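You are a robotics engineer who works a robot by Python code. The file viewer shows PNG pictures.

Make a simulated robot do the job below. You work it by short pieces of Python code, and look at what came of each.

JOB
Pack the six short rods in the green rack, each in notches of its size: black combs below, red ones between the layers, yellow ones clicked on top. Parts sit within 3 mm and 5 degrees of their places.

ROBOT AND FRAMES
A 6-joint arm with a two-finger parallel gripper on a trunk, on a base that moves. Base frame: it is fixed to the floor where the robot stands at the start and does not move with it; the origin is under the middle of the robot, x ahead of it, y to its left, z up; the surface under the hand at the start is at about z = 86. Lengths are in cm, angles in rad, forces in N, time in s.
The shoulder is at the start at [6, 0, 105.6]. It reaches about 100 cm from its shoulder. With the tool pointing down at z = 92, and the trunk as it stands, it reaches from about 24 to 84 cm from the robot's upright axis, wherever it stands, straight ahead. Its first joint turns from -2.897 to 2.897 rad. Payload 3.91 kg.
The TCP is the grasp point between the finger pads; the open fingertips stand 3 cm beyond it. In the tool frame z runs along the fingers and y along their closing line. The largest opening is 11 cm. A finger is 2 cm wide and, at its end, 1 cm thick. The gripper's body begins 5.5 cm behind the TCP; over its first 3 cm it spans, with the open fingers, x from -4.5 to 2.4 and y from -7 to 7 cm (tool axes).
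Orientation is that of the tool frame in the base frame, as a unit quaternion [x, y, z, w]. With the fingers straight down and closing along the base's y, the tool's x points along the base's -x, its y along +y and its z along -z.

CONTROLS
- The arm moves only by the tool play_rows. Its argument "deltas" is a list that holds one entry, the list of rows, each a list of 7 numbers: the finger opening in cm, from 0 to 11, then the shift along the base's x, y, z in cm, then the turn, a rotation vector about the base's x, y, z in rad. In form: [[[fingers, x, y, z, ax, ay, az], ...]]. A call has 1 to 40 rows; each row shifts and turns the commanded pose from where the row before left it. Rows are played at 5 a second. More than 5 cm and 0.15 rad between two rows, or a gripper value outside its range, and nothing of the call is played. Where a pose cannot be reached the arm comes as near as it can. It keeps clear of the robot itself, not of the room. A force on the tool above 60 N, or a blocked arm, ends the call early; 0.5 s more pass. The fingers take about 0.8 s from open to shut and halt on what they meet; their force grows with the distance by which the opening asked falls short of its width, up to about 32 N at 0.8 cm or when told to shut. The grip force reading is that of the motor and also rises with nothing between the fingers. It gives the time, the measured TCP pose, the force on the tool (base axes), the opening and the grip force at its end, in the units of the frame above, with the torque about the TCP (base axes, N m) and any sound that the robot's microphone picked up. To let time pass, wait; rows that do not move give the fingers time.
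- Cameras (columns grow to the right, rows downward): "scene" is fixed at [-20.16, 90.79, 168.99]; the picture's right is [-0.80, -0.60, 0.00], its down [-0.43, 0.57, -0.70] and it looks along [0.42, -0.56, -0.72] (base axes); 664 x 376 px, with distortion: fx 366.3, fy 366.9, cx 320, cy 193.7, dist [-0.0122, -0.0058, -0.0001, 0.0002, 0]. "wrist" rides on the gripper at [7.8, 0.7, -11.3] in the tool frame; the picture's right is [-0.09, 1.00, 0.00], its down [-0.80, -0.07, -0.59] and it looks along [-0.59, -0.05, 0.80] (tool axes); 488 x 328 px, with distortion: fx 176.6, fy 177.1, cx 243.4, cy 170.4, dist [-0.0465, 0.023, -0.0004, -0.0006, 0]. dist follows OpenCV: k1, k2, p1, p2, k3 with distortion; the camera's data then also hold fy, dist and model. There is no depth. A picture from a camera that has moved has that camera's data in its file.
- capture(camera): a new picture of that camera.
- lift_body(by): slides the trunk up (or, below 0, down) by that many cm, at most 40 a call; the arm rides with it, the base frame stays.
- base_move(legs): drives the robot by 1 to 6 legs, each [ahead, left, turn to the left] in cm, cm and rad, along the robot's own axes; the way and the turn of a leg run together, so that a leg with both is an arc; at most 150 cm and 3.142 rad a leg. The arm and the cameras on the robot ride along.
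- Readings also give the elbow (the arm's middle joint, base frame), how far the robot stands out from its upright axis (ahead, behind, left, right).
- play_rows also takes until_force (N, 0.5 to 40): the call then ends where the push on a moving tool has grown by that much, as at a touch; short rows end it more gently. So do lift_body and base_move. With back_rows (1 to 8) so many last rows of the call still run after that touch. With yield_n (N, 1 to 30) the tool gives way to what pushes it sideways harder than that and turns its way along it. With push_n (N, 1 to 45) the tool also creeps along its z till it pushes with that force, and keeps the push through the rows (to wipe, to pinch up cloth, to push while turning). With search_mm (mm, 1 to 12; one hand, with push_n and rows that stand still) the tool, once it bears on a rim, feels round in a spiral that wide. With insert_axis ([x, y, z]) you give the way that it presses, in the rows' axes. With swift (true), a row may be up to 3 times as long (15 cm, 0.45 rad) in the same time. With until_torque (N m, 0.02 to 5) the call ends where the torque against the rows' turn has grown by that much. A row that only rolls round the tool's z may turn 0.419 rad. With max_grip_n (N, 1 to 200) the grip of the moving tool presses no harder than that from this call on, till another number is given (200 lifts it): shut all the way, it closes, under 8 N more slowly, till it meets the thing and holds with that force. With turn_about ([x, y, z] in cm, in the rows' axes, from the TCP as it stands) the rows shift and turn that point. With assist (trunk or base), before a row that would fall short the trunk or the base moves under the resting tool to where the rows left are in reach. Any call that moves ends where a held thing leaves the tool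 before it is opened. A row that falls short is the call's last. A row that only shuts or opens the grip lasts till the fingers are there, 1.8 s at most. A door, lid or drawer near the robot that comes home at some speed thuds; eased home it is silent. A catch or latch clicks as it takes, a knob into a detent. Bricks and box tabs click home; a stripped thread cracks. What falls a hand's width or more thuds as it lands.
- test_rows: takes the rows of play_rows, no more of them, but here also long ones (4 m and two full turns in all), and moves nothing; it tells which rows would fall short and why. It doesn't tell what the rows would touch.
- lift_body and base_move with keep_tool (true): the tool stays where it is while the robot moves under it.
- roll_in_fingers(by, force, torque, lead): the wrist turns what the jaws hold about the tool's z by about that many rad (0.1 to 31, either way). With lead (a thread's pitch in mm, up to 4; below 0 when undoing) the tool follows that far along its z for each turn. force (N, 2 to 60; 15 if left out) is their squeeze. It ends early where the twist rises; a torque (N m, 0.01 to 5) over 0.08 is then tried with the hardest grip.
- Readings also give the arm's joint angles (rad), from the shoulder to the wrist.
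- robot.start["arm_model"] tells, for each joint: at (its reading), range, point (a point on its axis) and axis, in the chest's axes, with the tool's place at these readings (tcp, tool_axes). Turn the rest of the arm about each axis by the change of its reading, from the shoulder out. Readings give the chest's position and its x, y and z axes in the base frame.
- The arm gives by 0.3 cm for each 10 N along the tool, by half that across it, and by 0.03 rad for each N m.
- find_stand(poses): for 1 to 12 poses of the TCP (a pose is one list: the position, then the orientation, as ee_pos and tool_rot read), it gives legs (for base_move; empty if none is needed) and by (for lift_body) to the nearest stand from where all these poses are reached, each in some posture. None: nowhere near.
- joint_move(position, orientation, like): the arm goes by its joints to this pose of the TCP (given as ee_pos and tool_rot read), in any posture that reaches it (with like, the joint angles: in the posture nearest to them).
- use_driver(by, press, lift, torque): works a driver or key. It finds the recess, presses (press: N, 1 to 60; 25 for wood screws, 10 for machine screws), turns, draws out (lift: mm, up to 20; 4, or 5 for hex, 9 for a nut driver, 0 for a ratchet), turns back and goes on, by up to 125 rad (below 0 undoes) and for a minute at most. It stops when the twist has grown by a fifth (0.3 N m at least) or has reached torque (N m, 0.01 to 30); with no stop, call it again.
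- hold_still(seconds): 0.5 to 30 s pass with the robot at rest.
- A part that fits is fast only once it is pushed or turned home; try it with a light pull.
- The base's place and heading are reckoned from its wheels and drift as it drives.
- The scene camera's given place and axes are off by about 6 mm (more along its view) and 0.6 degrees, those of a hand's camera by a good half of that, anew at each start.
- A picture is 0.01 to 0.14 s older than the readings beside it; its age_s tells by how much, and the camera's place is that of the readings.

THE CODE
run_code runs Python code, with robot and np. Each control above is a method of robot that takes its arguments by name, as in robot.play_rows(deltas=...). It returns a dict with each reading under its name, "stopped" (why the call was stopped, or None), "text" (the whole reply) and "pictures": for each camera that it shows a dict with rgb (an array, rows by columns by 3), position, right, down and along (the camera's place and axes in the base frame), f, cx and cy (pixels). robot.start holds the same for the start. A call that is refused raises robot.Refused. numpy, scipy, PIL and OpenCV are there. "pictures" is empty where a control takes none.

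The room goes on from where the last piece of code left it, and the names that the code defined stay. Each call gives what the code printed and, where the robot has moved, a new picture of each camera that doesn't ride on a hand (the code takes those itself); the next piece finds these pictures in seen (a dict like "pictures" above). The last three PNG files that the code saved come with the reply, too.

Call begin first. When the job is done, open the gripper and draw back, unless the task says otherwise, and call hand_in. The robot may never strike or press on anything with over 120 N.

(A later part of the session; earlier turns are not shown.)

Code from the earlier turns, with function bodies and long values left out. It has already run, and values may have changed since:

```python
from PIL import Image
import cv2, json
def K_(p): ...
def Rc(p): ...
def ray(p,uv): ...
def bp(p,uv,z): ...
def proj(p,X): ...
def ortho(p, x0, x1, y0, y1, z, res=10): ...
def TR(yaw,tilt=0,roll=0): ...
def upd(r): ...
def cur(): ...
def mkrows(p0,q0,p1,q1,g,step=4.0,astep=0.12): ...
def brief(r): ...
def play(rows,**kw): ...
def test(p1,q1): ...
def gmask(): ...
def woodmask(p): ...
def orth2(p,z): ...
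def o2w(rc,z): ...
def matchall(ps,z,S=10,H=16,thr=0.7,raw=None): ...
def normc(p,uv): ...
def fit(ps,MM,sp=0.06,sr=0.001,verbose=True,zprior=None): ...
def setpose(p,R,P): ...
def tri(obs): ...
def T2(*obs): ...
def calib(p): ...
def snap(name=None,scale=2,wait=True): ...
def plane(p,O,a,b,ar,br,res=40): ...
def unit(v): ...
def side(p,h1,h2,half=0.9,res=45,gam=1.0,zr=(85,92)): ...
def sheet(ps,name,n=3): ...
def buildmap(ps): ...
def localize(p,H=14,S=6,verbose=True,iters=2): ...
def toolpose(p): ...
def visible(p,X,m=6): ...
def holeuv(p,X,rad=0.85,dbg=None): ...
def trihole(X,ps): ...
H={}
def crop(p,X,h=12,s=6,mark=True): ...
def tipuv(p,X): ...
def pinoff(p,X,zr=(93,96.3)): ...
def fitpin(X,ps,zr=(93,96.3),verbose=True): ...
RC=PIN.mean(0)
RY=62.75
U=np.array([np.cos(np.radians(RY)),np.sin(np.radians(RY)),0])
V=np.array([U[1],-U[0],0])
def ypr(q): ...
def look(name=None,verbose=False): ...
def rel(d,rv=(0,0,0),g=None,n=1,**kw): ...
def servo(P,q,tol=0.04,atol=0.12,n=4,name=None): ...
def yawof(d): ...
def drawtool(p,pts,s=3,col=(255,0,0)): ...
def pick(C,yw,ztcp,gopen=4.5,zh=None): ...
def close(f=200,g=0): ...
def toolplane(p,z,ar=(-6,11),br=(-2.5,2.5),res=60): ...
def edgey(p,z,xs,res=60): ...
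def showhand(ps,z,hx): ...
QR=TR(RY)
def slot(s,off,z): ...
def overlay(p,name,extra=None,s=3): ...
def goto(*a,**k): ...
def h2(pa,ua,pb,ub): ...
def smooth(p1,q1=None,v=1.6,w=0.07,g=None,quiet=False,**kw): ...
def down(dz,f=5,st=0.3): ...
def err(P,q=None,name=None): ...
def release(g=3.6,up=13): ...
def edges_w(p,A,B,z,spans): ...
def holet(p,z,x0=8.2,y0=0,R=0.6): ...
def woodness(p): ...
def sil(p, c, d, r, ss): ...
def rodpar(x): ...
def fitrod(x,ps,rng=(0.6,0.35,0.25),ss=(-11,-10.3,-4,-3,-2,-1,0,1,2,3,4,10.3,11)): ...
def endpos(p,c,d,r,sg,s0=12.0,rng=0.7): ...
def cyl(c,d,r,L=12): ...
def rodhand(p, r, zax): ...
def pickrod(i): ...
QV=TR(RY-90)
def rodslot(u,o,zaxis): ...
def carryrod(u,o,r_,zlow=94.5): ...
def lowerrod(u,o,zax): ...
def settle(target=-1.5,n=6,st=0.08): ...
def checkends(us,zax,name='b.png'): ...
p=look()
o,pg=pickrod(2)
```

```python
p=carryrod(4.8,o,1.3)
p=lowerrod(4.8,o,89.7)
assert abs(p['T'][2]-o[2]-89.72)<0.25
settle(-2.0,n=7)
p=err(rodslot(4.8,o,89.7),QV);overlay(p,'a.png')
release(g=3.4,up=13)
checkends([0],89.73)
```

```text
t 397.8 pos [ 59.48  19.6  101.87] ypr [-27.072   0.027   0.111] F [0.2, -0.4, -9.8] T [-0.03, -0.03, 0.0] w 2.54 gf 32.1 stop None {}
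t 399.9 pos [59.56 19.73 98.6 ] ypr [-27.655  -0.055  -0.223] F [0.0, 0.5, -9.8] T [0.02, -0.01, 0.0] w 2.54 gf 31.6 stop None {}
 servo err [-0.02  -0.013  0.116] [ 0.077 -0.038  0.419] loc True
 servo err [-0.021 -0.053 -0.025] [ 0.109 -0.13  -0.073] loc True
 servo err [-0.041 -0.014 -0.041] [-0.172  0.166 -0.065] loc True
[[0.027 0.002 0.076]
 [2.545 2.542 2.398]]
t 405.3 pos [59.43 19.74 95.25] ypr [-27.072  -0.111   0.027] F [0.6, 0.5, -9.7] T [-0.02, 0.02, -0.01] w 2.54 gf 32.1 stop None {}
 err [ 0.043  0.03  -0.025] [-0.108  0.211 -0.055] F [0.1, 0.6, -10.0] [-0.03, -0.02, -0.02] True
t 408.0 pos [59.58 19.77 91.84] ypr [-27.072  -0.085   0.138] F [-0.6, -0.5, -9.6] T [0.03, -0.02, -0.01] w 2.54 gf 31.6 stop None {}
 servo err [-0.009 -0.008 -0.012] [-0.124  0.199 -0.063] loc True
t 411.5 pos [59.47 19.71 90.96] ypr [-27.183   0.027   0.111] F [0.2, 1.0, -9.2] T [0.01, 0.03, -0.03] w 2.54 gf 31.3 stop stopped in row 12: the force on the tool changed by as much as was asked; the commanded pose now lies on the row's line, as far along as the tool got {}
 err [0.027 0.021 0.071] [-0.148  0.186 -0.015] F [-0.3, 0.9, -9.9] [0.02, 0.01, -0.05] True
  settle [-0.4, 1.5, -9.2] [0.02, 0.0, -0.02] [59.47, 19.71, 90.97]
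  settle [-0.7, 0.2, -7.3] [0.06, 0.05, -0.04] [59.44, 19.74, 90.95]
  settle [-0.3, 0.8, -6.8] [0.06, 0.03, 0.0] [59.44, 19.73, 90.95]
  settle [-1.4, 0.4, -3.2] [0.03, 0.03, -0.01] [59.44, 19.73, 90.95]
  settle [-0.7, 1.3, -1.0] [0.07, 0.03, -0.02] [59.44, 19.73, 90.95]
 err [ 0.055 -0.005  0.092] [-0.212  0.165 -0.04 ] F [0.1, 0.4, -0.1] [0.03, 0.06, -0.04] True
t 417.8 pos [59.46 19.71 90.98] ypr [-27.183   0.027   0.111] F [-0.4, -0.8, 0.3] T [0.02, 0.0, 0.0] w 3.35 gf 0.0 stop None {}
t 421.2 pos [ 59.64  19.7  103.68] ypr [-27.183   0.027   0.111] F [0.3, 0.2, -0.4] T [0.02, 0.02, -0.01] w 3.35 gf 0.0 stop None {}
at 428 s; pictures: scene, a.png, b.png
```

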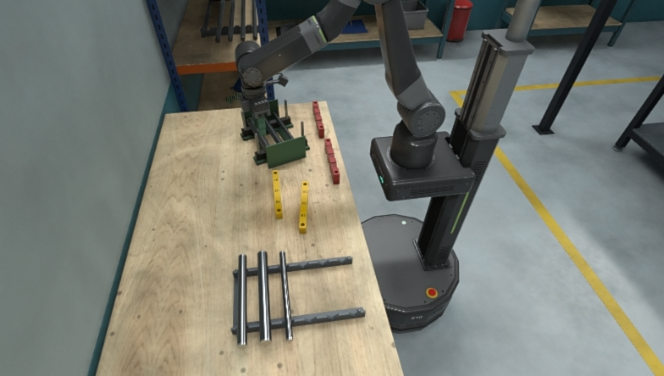

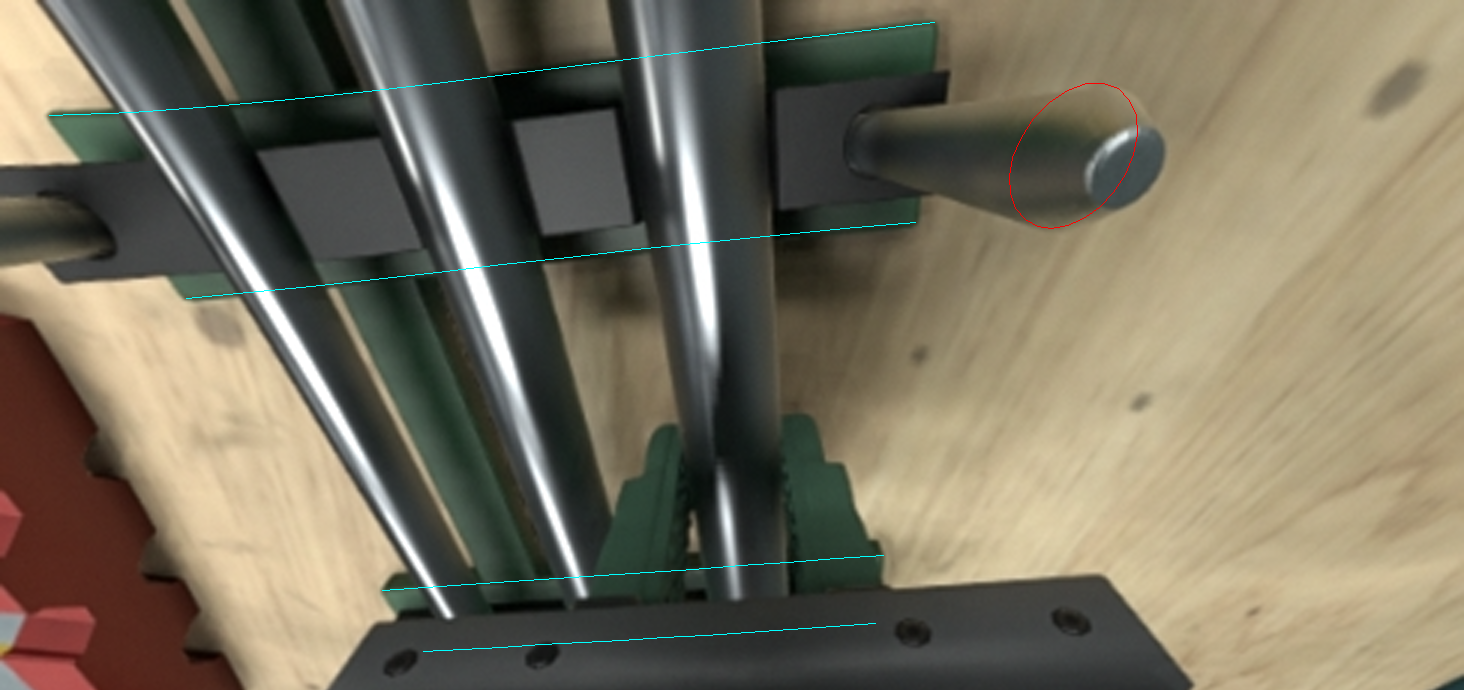

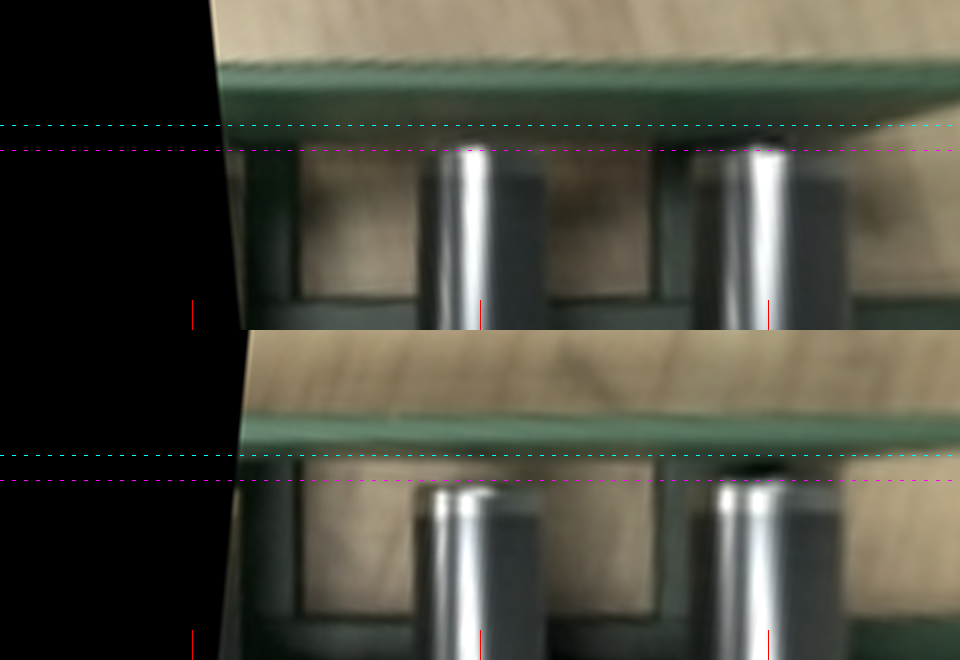

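```python
def checkends(zax,name='b.png',z=105):
    ims=[]
    for sg in(-1,1):
        P=RC+sg*11.5*V+3.2*U+[0,0,z]
        goto(P,QR,quiet=True);p=look()
        im=plane(p,RC+[0,0,zax],U,sg*V,(-8,8),(9,14.5),60)
        for v,col in((12,(255,0,255)),(12.4,(0,255,255))):
            for x in range(0,960,12): cv2.line(im,(x,int((14.5-v)*60)),(x+3,int((14.5-v)*60)),col,1)
        for u in(-4.8,0,4.8): cv2.line(im,(int((u+8)*60),300),(int((u+8)*60),330),(255,0,0),1)
        ims.append(im)
    Image.fromarray(np.vstack(ims)).save(name)
checkends(89.73)
def pickcomb(A,B,ztop,ztcp,offs=2.3):
    # A: hole under the camera side, B: the other
    D=unit((B-A)*[1,1,0]);yw=yawof(D);C=(A+B)/2-offs*D;print('grip at',C,yw)
    goto([C[0],C[1],106],TR(yw),g=4.2,quiet=True);goto([C[0],C[1],ztcp+5.5],TR(yw),step=2,quiet=True)
    p=servo([C[0],C[1],ztcp+5.5],TR(yw),tol=.1,atol=.35,n=3)
    print('hole check',holeuv(p,A)[3]-A)
    pick(C,yw,ztcp,gopen=4.2);close()
    pg=look();print(pg['T'],ypr(pg['Q']))
    r=rel([0,0,1.5],n=3);brief(r);assert not r['stopped']
    p=look();zt=pg['T'][2]-ztop;hx=holet(pg,zt,8.2-offs);print(zt,hx,holet(p,zt,8.2-offs));print(edgey(p,zt,[(8.9-offs,9.3-offs),(6.4-offs,7.4-offs)]))
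    Image.fromarray(showhand([pg,p],zt,hx)).save('a.png')
    return pg,zt,hx
goto([42,18,108],TR(10),quiet=True)
pg,zt,hx=pickcomb(H['r1'][1],H['r1'][0],90.32,90.25)
```

```text
grip at [31.631 14.791 90.347] -45.12042042964268
 servo err [-0.083  0.069  0.194] [-0.17  -0.058 -0.196] loc True
 servo err [ 0.084 -0.07  -0.11 ] [0.343 0.214 0.341] loc True
 servo err [-0.013 -0.     0.035] [-0.033 -0.055 -0.2  ] loc True
hole check [-0.037  0.023  0.   ]
t 444.0 pos [31.7  14.95 90.21] ypr [-44.922   0.      0.   ] F [-0.3, -0.3, -0.6] T [0.0, 0.02, 0.02] w 4.17 gf 0.0 stop None {}
 servo err [-0.082 -0.023  0.063] [-0.049 -0.036 -0.356] loc True
 servo err [ 0.039 -0.024 -0.042] [ 0.002 -0.011  0.31 ] loc True
t 447.1 pos [31.57 14.92 90.4 ] ypr [-45.39    0.167  -0.194] F [0.3, -0.7, 0.3] T [0.04, 0.02, 0.0] w 1.98 gf 32.5 stop None {}
[31.617 14.813 90.273] [-45.438   0.03   -0.089]
t 448.5 pos [31.68 14.89 91.83] ypr [-45.39    0.211  -0.088] F [-0.2, -0.1, -1.8] T [0.04, 0.02, -0.02] w 1.98 gf 32.2 stop None {}
-0.04716427137131518 [5.8  0.02] [5.82 0.02]
[[ 6.8   -0.982  1.021  0.02   2.003]
 [ 4.6   -0.965  1.022  0.028  1.988]]
at 449 s; pictures: scene, b.png, a.png
```

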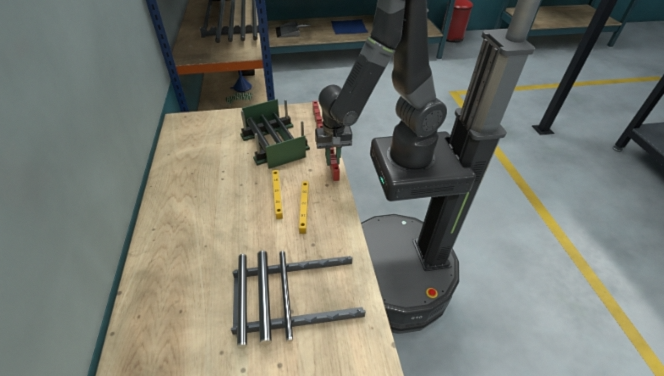

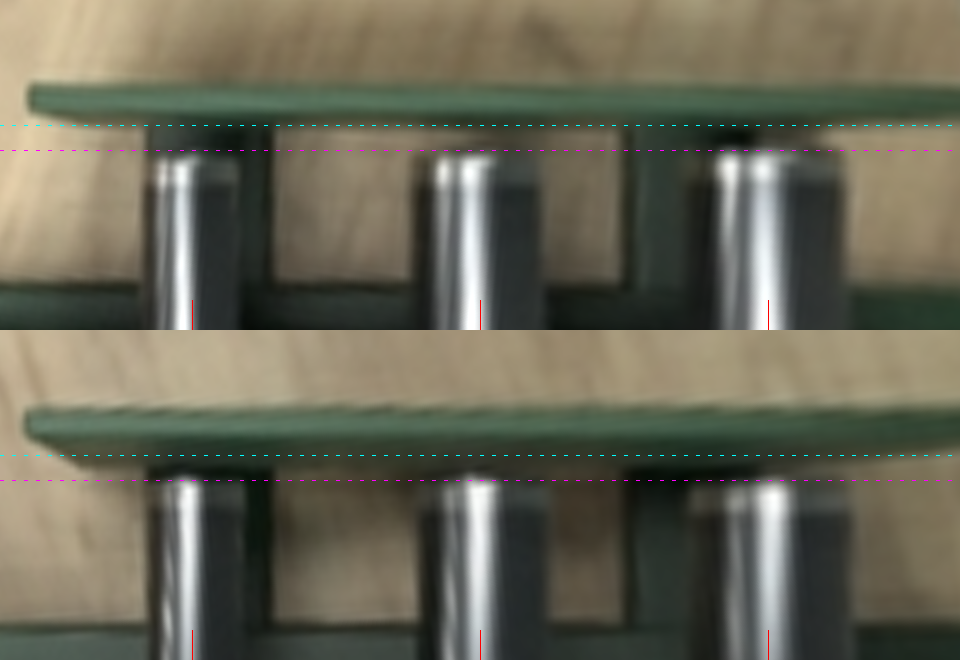

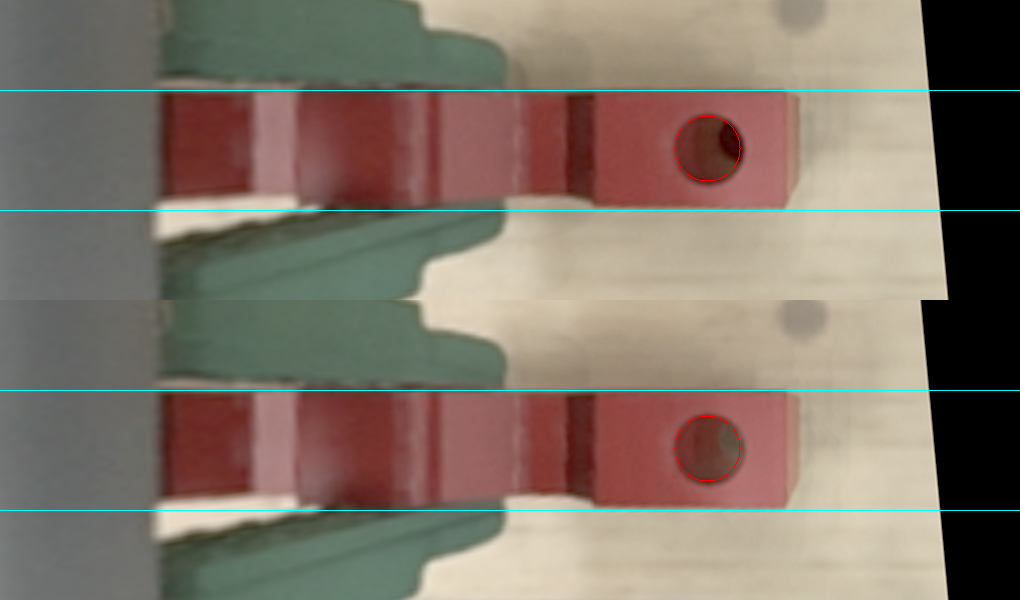

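```python
off=[5.82-8.2,0.025]
P,q=cur();smooth([P[0],P[1],94.5],quiet=True);smooth([30,28,94.5],quiet=True);smooth([30,28,94.5],QR,quiet=True)
smooth([32,27,103.8],QR,quiet=True);smooth(slot(-1,off,103.5),QR)
p=servo(slot(-1,off,102.9),QR,tol=0.04,atol=0.25,n=5);overlay(p,'a.png')
print(holet(p,zt,5.9))
```

```text
t 466.8 pos [ 49.55  16.99 103.58] ypr [62.42  -0.235 -0.276] F [-1.2, 0.2, -2.0] T [-0.07, 0.03, 0.01] w 1.98 gf 32.2 stop None {}
 servo err [ 0.053 -0.097 -0.586] [-0.033  0.124  0.442] loc True
 servo err [ 0.021 -0.006 -0.083] [ 0.027  0.13  -0.066] loc True
 servo err [0.041 0.012 0.027] [ 0.004  0.17  -0.045] loc True
 servo err [-0.026  0.022  0.022] [-0.241 -0.332 -0.05 ] loc True
 servo err [-0.026  0.032  0.029] [ 0.226 -0.079 -0.062] loc True
[5.82 0.03]
at 471 s; pictures: scene, a.png
```

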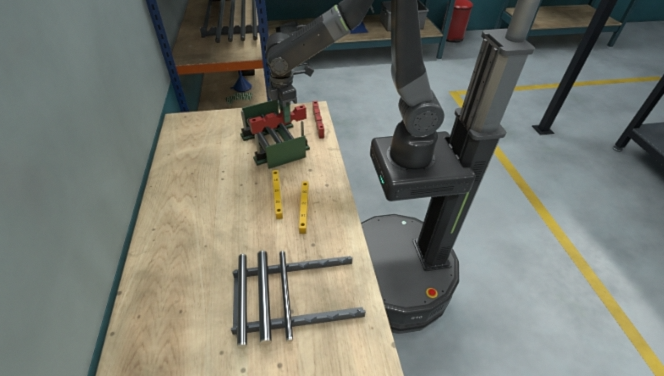

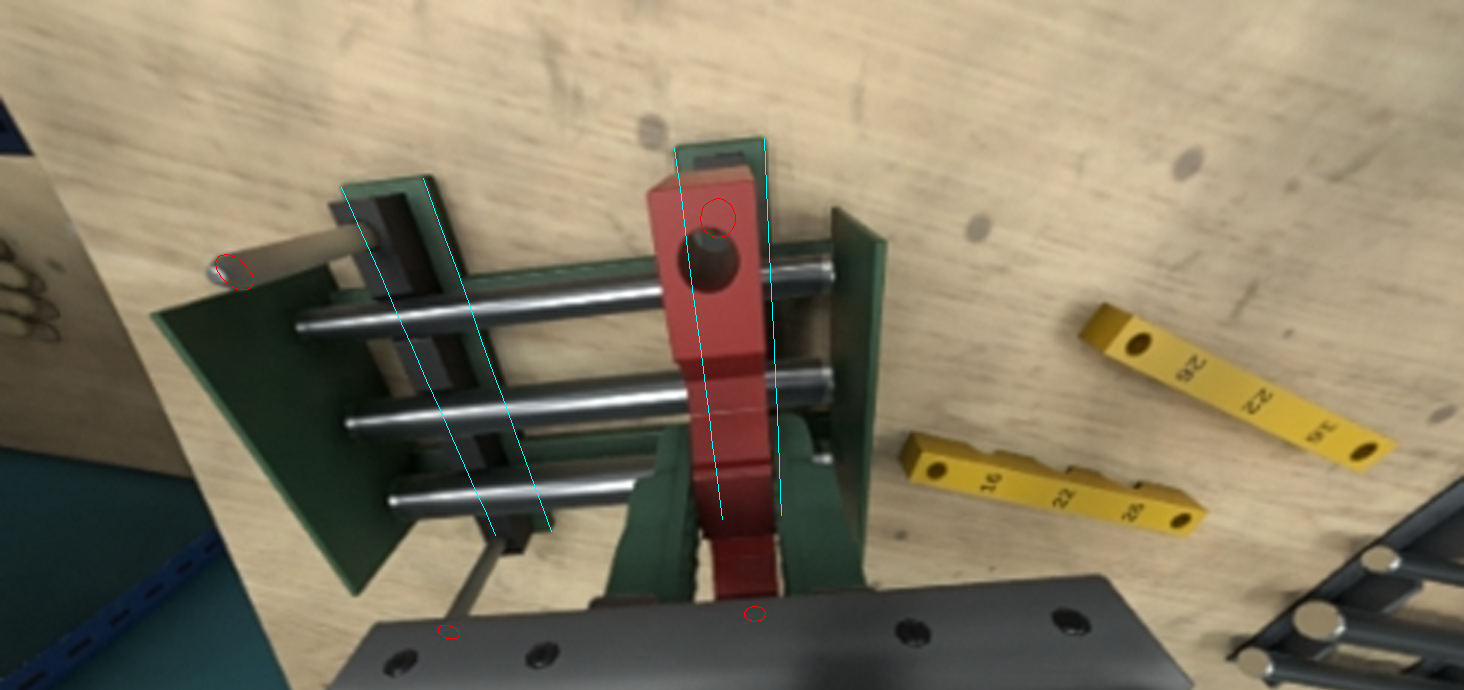

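```python
def seat(s,off,z0,zend):
    r=down(3.0);p=err(slot(s,off,z0-3))
    if not r['stopped']:
        r=down(z0-3-zend-0.8,st=.4);p=err(slot(s,off,zend+.8))
    if not r['stopped']:
        r=down(1.4,f=4,st=.1);p=err(slot(s,off,zend))
    return p
p=seat(-1,off,102.9,94.03);overlay(p,'a.png')
if abs(p['T'][2]-94.03)<0.2:
    settle(1.0,n=4)
    p=err(slot(-1,off,94.03))
    release(up=12);p=look();overlay(p,'b.png')
```

```text
t 473.8 pos [49.51 16.8  99.89] ypr [62.832  0.158 -0.038] F [0.9, -0.4, -0.8] T [0.0, -0.01, -0.07] w 1.98 gf 31.7 stop None {}
 err [0.015 0.027 0.054] [ 0.2   -0.028 -0.047] F [-0.3, -0.4, -1.4] [-0.04, 0.0, 0.01] True
t 477.3 pos [49.64 16.89 94.81] ypr [62.772  0.217 -0.136] F [-1.4, 0.9, -1.9] T [-0.05, 0.02, -0.05] w 1.98 gf 32.7 stop None {}
 err [-0.075 -0.012  0.021] [ 0.183 -0.05   0.072] F [0.2, 0.4, -2.1] [-0.04, 0.02, -0.04] True
t 480.4 pos [49.63 17.01 94.05] ypr [62.832  0.158 -0.038] F [-0.8, 0.3, 0.3] T [0.04, -0.04, 0.02] w 1.98 gf 31.9 stop stopped in row 11: the force on the tool changed by as much as was asked; the commanded pose now lies on the row's line, as far along as the tool got {}
 err [-0.048 -0.005 -0.055] [ 0.074  0.053 -0.043] F [-0.2, 0.0, -0.7] [0.05, -0.03, 0.03] True
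  settle [0.6, -0.4, -1.4] [0.04, -0.01, 0.01] [49.63, 17.01, 94.05]
  settle [0.8, 0.0, 2.5] [-0.08, 0.06, -0.01] [49.62, 17.01, 94.04]
 err [-0.038 -0.001 -0.042] [ 0.009  0.065 -0.064] F [0.1, 0.4, 1.7] [0.23, -0.09, 0.07] True
t 484.1 pos [49.71 16.81 94.1 ] ypr [62.832  0.098  0.06 ] F [0.1, 0.6, -0.7] T [-0.01, 0.01, -0.04] w 3.57 gf 0.1 stop None {}
t 487.3 pos [ 49.66  16.84 106.27] ypr [62.832  0.098  0.06 ] F [0.0, 0.2, 0.4] T [-0.02, 0.0, 0.0] w 3.57 gf 0.1 stop None {}
at 488 s; pictures: scene, a.png, b.png
```

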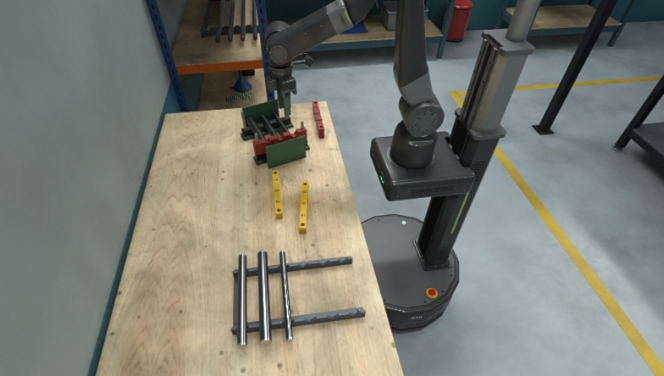

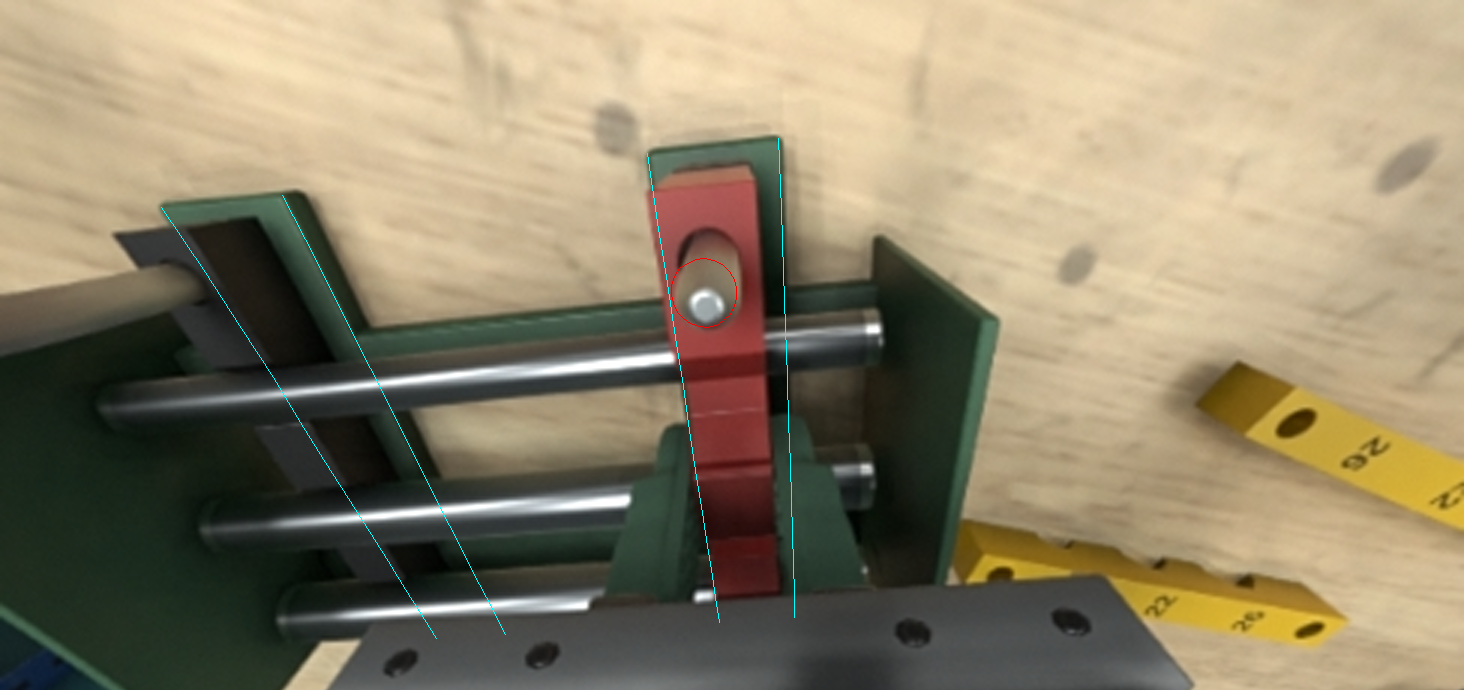

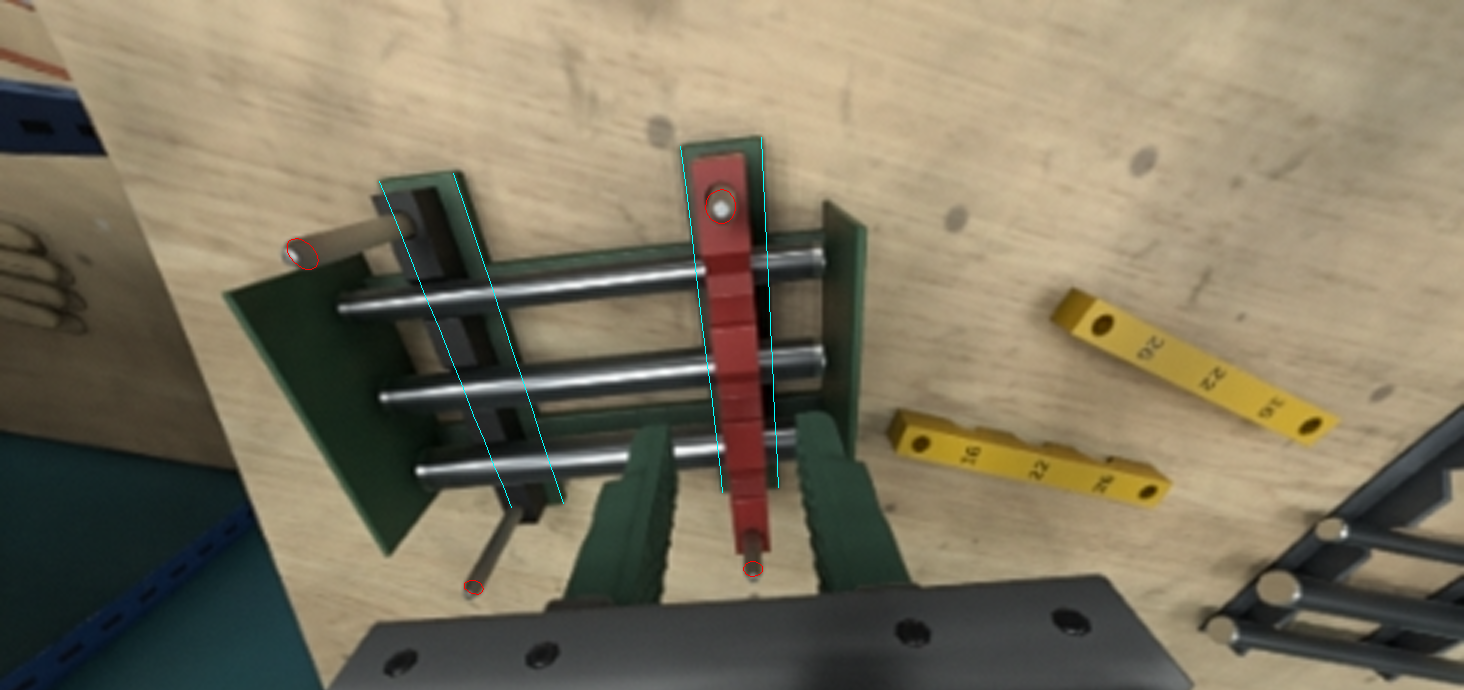

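```python
goto([50,6,108],TR(10),quiet=True)
pg,zt,hx=pickcomb(H['r2'][0],H['r2'][1],90.32,90.25)
```

```text
grip at [49.92  -1.91  90.312] -45.238283416931104
 servo err [ 0.088  0.03  -0.08 ] [-0.006 -0.166 -0.268] loc True
hole check [-0.009  0.001  0.   ]
t 497.3 pos [49.77 -1.86 90.1 ] ypr [-44.773   0.255   0.019] F [0.3, 0.5, -0.6] T [-0.03, 0.0, -0.01] w 4.18 gf 0.0 stop None {}
few matches 3
 servo err [0.07  0.041 0.149] [-0.087 -0.109 -0.262] loc False
few matches 4
 servo err [-0.054 -0.009 -0.055] [0.278 0.113 0.183] loc False
t 500.6 pos [50.08 -1.82 90.3 ] ypr [-45.39   -0.211   0.088] F [-0.1, 0.7, -0.7] T [-0.02, 0.01, -0.01] w 1.96 gf 32.3 stop None {}
few matches 5
[50.085 -1.897 90.255] [-45.503  -0.292   0.01 ]
t 502.0 pos [49.96 -1.92 91.85] ypr [-45.39   -0.211   0.088] F [-1.0, 0.2, -1.8] T [0.05, 0.03, 0.02] w 1.96 gf 32.1 stop None {}
-0.0651199895800687 [5.92 0.03] [5.95 0.03]
[[ 6.8   -0.977  1.058  0.04   2.035]
 [ 4.6   -0.962  1.041  0.039  2.002]]
at 503 s; pictures: scene, a.png
```

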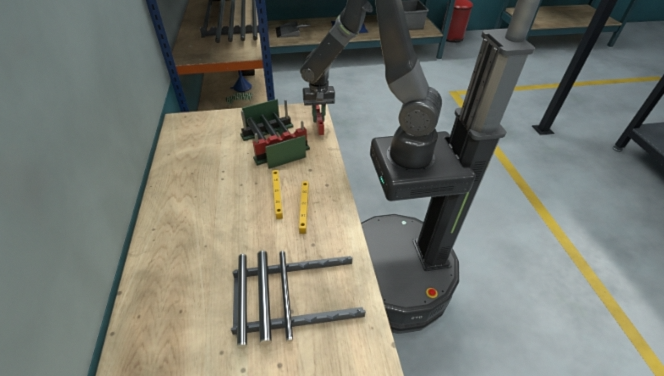

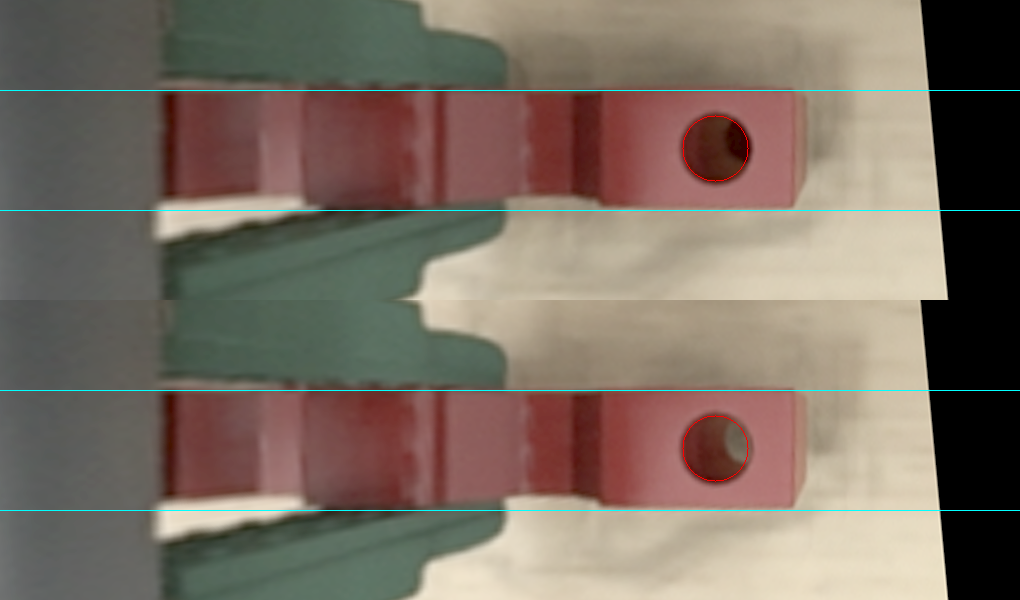

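```python
off=[5.94-8.2,0.035]
P,q=cur();smooth([P[0]+1,P[1]+1,103.8],quiet=True);smooth([58,9,103.8],quiet=True);smooth(slot(1,off,103.5),QR);smooth(slot(1,off,102.9),QR)
p=servo(slot(1,off,102.9),QR,tol=0.05,atol=0.27,n=5);overlay(p,'a.png')
hh=holet(p,zt,5.9);print(hh);assert abs(hh[0]-5.94)<.06
p=seat(1,off,102.9,94.05);overlay(p,'b.png')
if abs(p['T'][2]-94.05)<0.2:
    settle(1.0,n=4)
    p=err(slot(1,off,94.05))
    release(up=12);p=look();overlay(p,'c.png')
```

```text
t 513.7 pos [ 62.9   10.13 103.5 ] ypr [62.261  0.315 -0.078] F [0.4, 0.6, -2.0] T [-0.05, 0.03, 0.03] w 1.96 gf 32.4 stop None {}
t 515.7 pos [ 63.07   9.99 102.94] ypr [63.342 -0.12   0.195] F [0.3, -0.4, -1.8] T [-0.07, -0.02, 0.02] w 1.96 gf 32.8 stop None {}
 servo err [-0.043  0.135  0.001] [-0.276 -0.153 -0.512] loc True
 servo err [ 0.026 -0.002  0.042] [ 0.153  0.025 -0.005] loc True
[5.95 0.04]
t 519.5 pos [63.03 10.14 99.97] ypr [62.772  0.06  -0.098] F [-0.2, 0.0, -2.0] T [-0.01, 0.03, -0.03] w 1.96 gf 31.7 stop None {}
 err [ 0.015  0.009 -0.05 ] [ 0.101  0.018 -0.032] F [0.3, 0.3, -1.0] [-0.03, -0.03, 0.0] True
t 523.1 pos [62.96 10.1  94.8 ] ypr [62.772  0.06  -0.098] F [-0.5, 0.7, -1.4] T [-0.01, 0.01, 0.02] w 1.96 gf 31.4 stop None {}
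 err [0.026 0.022 0.049] [ 0.15   0.074 -0.006] F [0.0, -0.4, -1.2] [-0.03, 0.02, 0.04] True
t 526.4 pos [62.92 10.11 94.  ] ypr [62.772 -0.315  0.076] F [0.6, 0.5, -0.8] T [0.09, -0.04, -0.02] w 1.96 gf 32.3 stop stopped in row 11: the force on the tool changed by as much as was asked; the commanded pose now lies on the row's line, as far along as the tool got {}
 err [0.017 0.038 0.043] [-0.169  0.418  0.35 ] F [0.3, 0.7, 1.0] [0.13, -0.05, 0.02] True
  settle [0.6, -0.3, -0.3] [0.14, -0.02, 0.02] [62.94, 10.08, 94.01]
  settle [-0.4, 1.1, 3.0] [0.11, 0.03, 0.09] [63.01, 10.01, 94.14]
 err [-0.026  0.053  0.053] [-0.215  0.386  0.309] F [-0.2, 0.5, 3.3] [0.08, 0.01, -0.02] True
t 530.8 pos [63.   10.01 94.16] ypr [62.517 -0.315  0.077] F [0.0, -0.2, 0.0] T [-0.01, -0.02, 0.02] w 3.57 gf 0.0 stop None {}
t 534.2 pos [ 63.05   9.94 105.95] ypr [62.517 -0.217  0.136] F [-0.5, 0.2, -0.8] T [0.0, 0.0, -0.01] w 3.57 gf 0.1 stop None {}
at 535 s; pictures: scene, a.png, b.png, c.png
```

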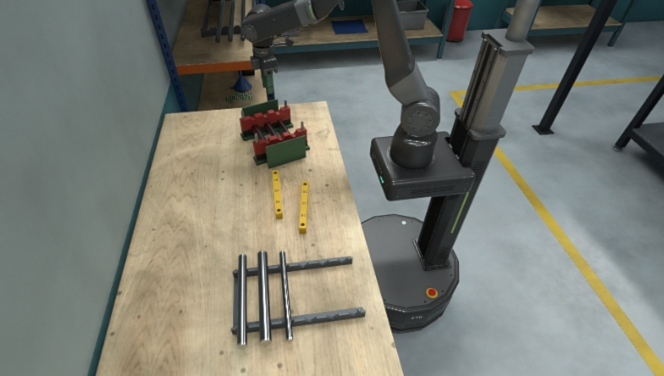

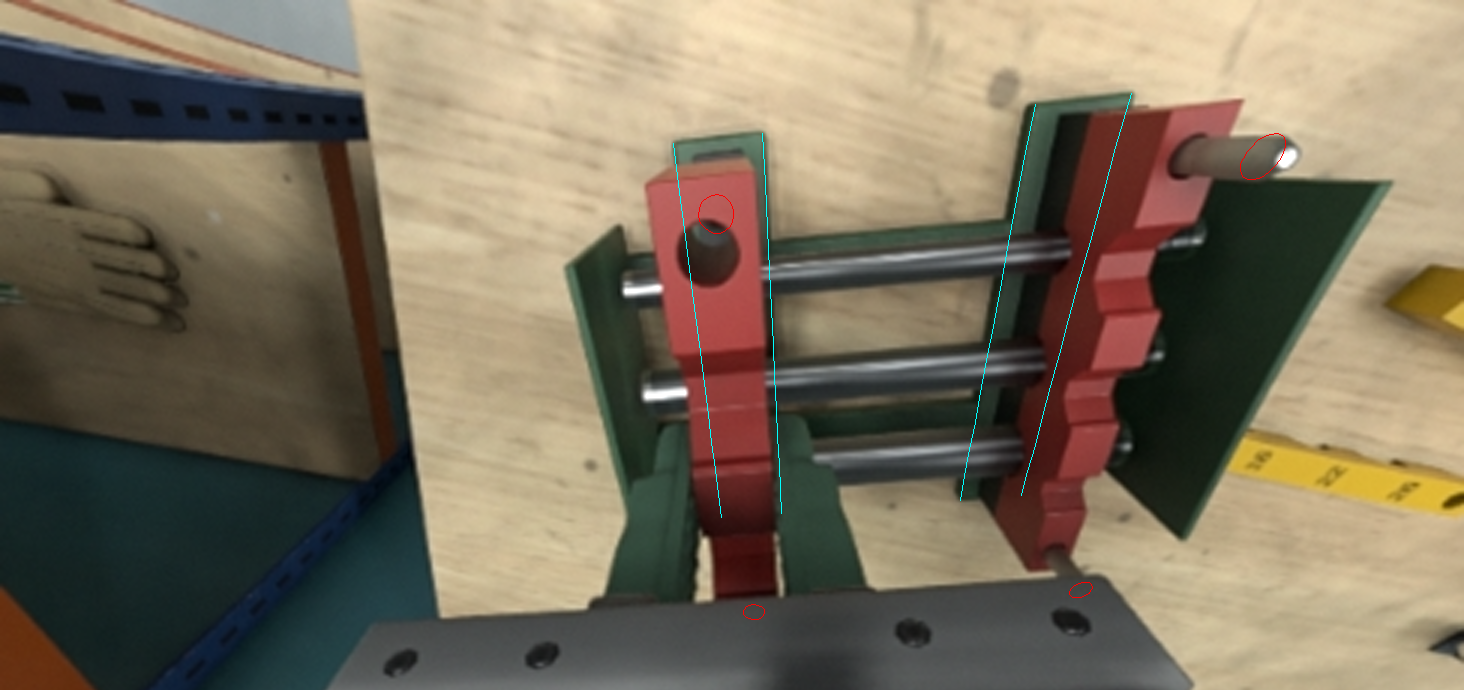

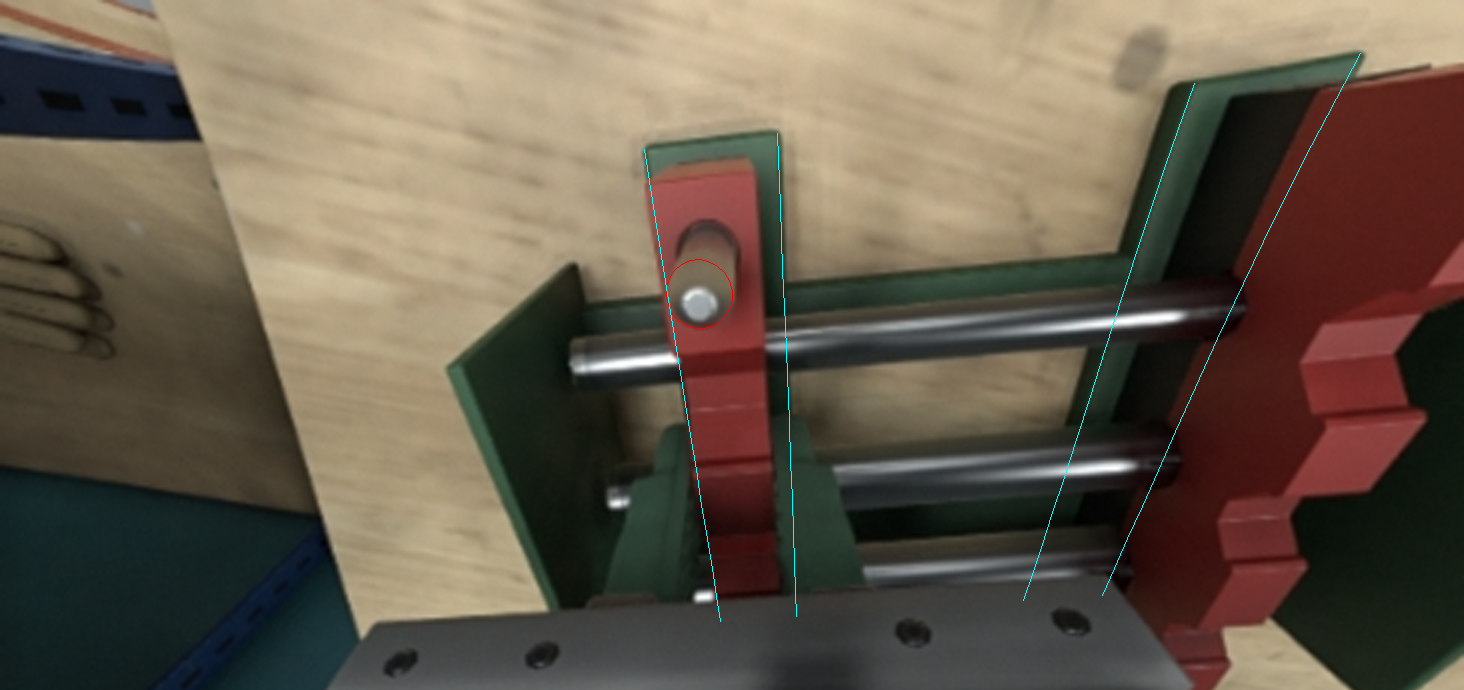

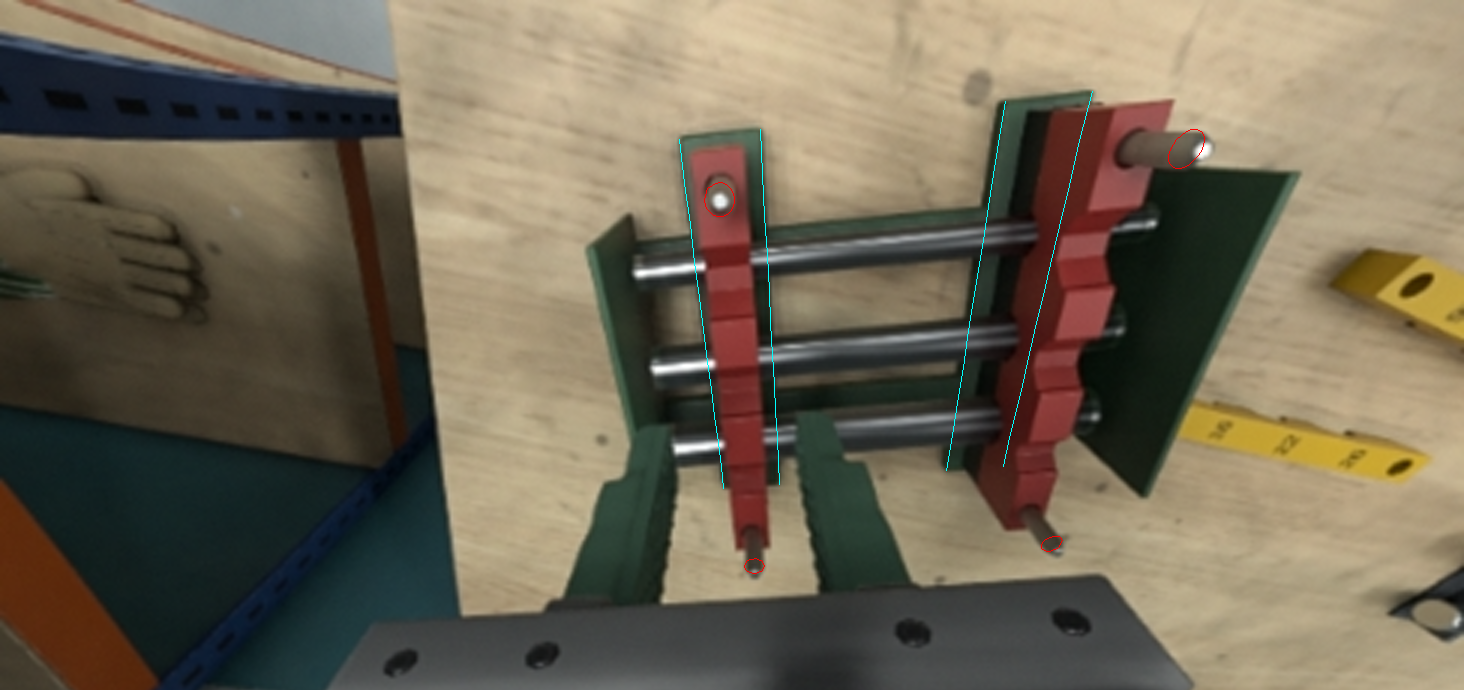

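```python
def sideview(s,name=None,z=104,back=3.0,tilt=-12):
    # look at the inner face of the stack s
    yaw=RY-90 if s>0 else RY+90
    goto(RC+s*back*V+[0,0,z+2],TR(yaw,tilt*0.5),quiet=True)
    goto(RC+s*back*V+[0,0,z],TR(yaw,tilt),g=11,quiet=True);p=look()
    im=plane(p,RC+s*6.5*V,U,[0,0,1],(-11,11),(86,98.5),45);im=(255*(im/255.)**.6).astype(np.uint8)
    for zz in(87.15,89.7,94.07,96.62):
        for x in range(0,990,15): cv2.line(im,(x,int((98.5-zz)*45)),(x+3,int((98.5-zz)*45)),(0,255,255),1)
    return im
goto([60,13,107],TR(10),quiet=True)
i1=sideview(1)
goto([57,15,107],TR(62),quiet=True)
i2=sideview(-1)
Image.fromarray(np.vstack([i1,i2])).save('b.png')
goto([48,25,108],TR(62),quiet=True);goto([30,42,106],TR(0),quiet=True)
o,pg=pickrod(3)
```

```text
servo err [-0.027  0.009 -0.003] [ 0.334 -0.109 -0.126] loc True
t 560.8 pos [13.52 60.11 89.48] ypr [-45.028  -0.132  -0.317] F [0.1, 0.6, 1.0] T [-0.03, 0.01, 0.01] w 3.15 gf 0.0 stop None {}
 servo err [ 0.024  0.081 -0.029] [ 0.217 -0.087 -0.129] loc True
 servo err [0.081 0.024 0.027] [-0.001  0.308 -0.121] loc True
 servo err [-0.007  0.017  0.025] [-0.347 -0.02  -0.162] loc True
t 564.8 pos [13.44 60.19 89.58] ypr [-45.028   0.256   0.018] F [-1.1, -1.0, -0.1] T [-0.02, 0.04, -0.01] w 1.55 gf 31.6 stop None {}
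rod centre in tool [-0.015  0.077  1.289] [-45.001   0.204   0.11 ]
t 566.6 pos [13.54 60.35 91.43] ypr [-45.028   0.256   0.018] F [-0.6, -0.7, -3.2] T [0.04, 0.01, -0.01] w 1.55 gf 32.1 stop None {}
t 568.6 pos [13.54 60.35 91.4 ] ypr [-45.028   0.256   0.018] F [-0.1, 0.2, -3.5] T [-0.01, 0.02, -0.01] w 1.55 gf 32.2 stop None {}
[[0.069 0.082 0.063]
 [1.533 1.392 1.529]]
[[0.068 0.068 0.069]
 [1.547 1.556 1.563]]
at 569 s; pictures: scene, b.png, a.png
```

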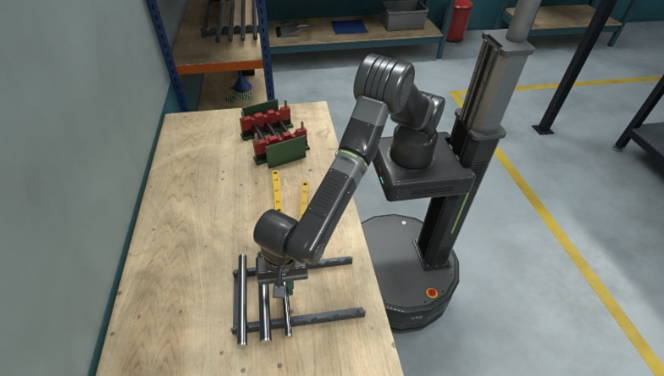

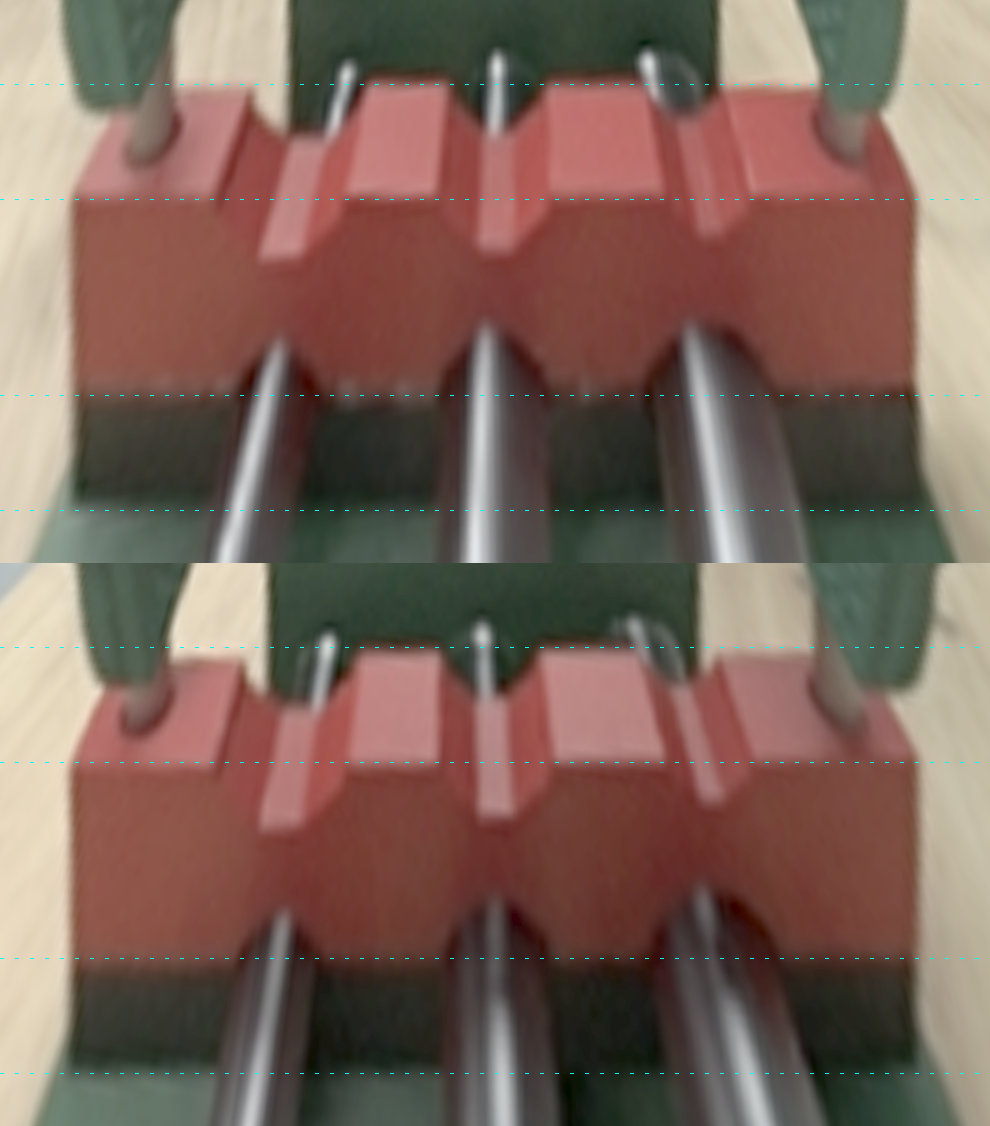

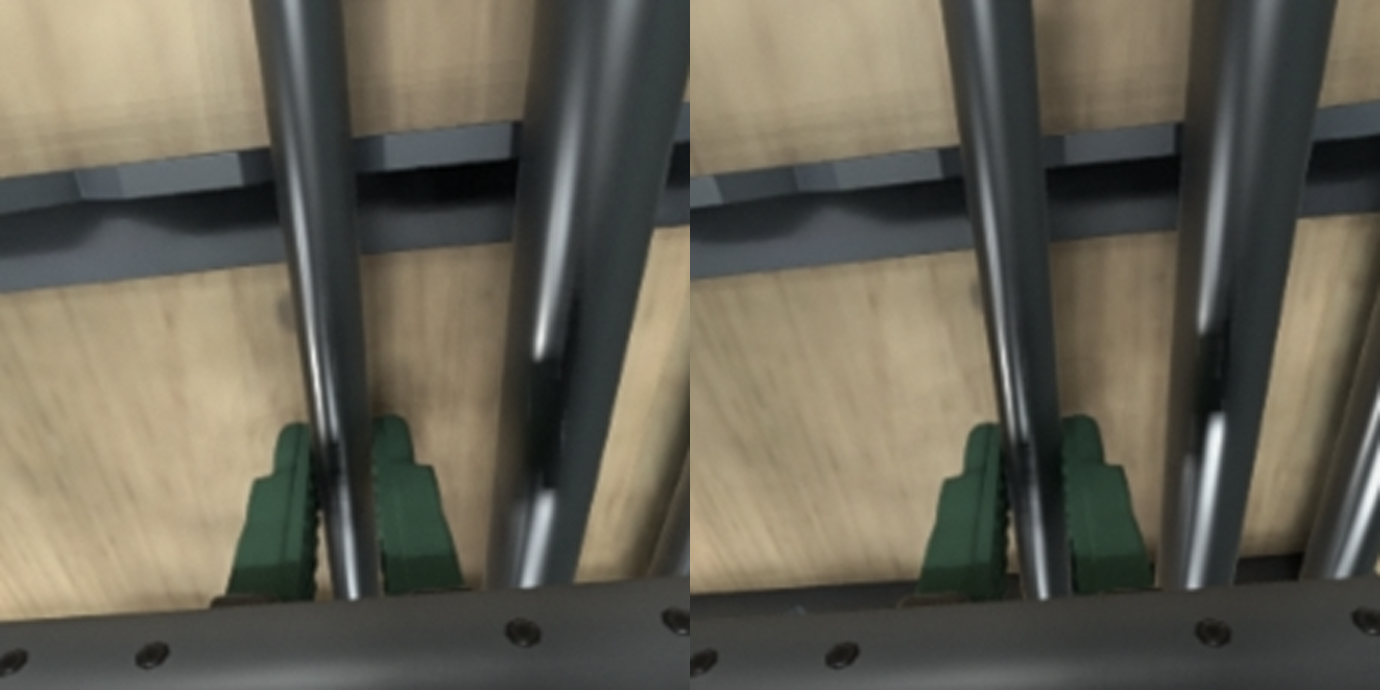

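```python
def upperrod(u,o,r_,grel):
    p=carryrod(u,o,r_)
    r=down(2.5,f=3,st=.25);assert not r['stopped']
    p=servo(rodslot(u,o,94.8),QV,tol=.06,atol=.35,n=3)
    r=down(1.2,f=3.5,st=.1);p=err(rodslot(u,o,94.07),QV)
    assert abs(p['T'][2]-o[2]-94.07)<0.25
    settle(-1.5,n=7)
    p=err(rodslot(u,o,94.07),QV);overlay(p,'a.png')
    release(g=grel,up=11)
    p=look();overlay(p,'b.png',cyl(RC+u*U+[0,0,94.07],V,r_))
upperrod(4.8,o,.8,2.5)
```

```text
t 582.7 pos [ 59.5   19.6  101.77] ypr [-27.433  -0.054  -0.223] F [-0.1, 0.3, -3.5] T [-0.01, 0.01, -0.01] w 1.55 gf 32.0 stop None {}
t 584.7 pos [59.55 19.67 98.51] ypr [-26.961  -0.17    0.276] F [-0.1, 0.7, -3.6] T [-0.02, -0.03, -0.03] w 1.55 gf 32.1 stop None {}
 servo err [-0.018  0.145  0.113] [-0.143  0.266 -0.189] loc True
 servo err [ 0.062 -0.005  0.006] [ 0.179 -0.194 -0.194] loc True
 servo err [-0.029 -0.038 -0.008] [-0.066  0.145  0.317] loc True
 servo err [-0.034  0.054 -0.004] [-0.323 -0.231 -0.102] loc True
[[ 0.021 -0.005  0.005]
 [ 1.494  1.432  1.473]]
t 590.4 pos [59.54 19.7  96.12] ypr [-27.071   0.388   0.142] F [0.2, -0.2, -4.1] T [-0.03, -0.03, -0.02] w 1.55 gf 32.7 stop None {}
 servo err [-0.012  0.02   0.019] [-0.284 -0.203 -0.093] loc True
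t 593.2 pos [59.72 19.72 95.46] ypr [-27.183   0.25    0.058] F [0.0, -0.3, -2.1] T [0.01, -0.01, -0.06] w 1.55 gf 31.6 stop stopped in row 9: the force on the tool changed by as much as was asked; the commanded pose now lies on the row's line, as far along as the tool got {}
 err [-0.062  0.042  0.011] [-0.269 -0.144  0.002] F [-0.4, -0.1, -3.3] [-0.02, -0.04, -0.04] True
  settle [-0.5, -0.6, -2.7] [-0.04, -0.07, -0.04] [59.72, 19.72, 95.46]
  settle [1.3, -1.4, -1.4] [-0.13, -0.23, -0.04] [59.68, 19.76, 95.45]
 err [-0.023 -0.008  0.022] [-0.271 -0.109 -0.092] F [0.1, -0.9, -1.1] [-0.02, -0.01, -0.04] True
t 596.8 pos [59.65 19.69 95.22] ypr [-27.072   0.25    0.058] F [-0.5, -1.0, 0.2] T [0.02, 0.02, 0.0] w 2.56 gf 0.1 stop None {}
t 599.9 pos [ 59.61  19.75 106.23] ypr [-27.072   0.25    0.058] F [0.1, 0.3, 0.0] T [0.02, -0.01, 0.04] w 2.56 gf 0.0 stop None {}
at 600 s; pictures: scene, a.png, b.png
```

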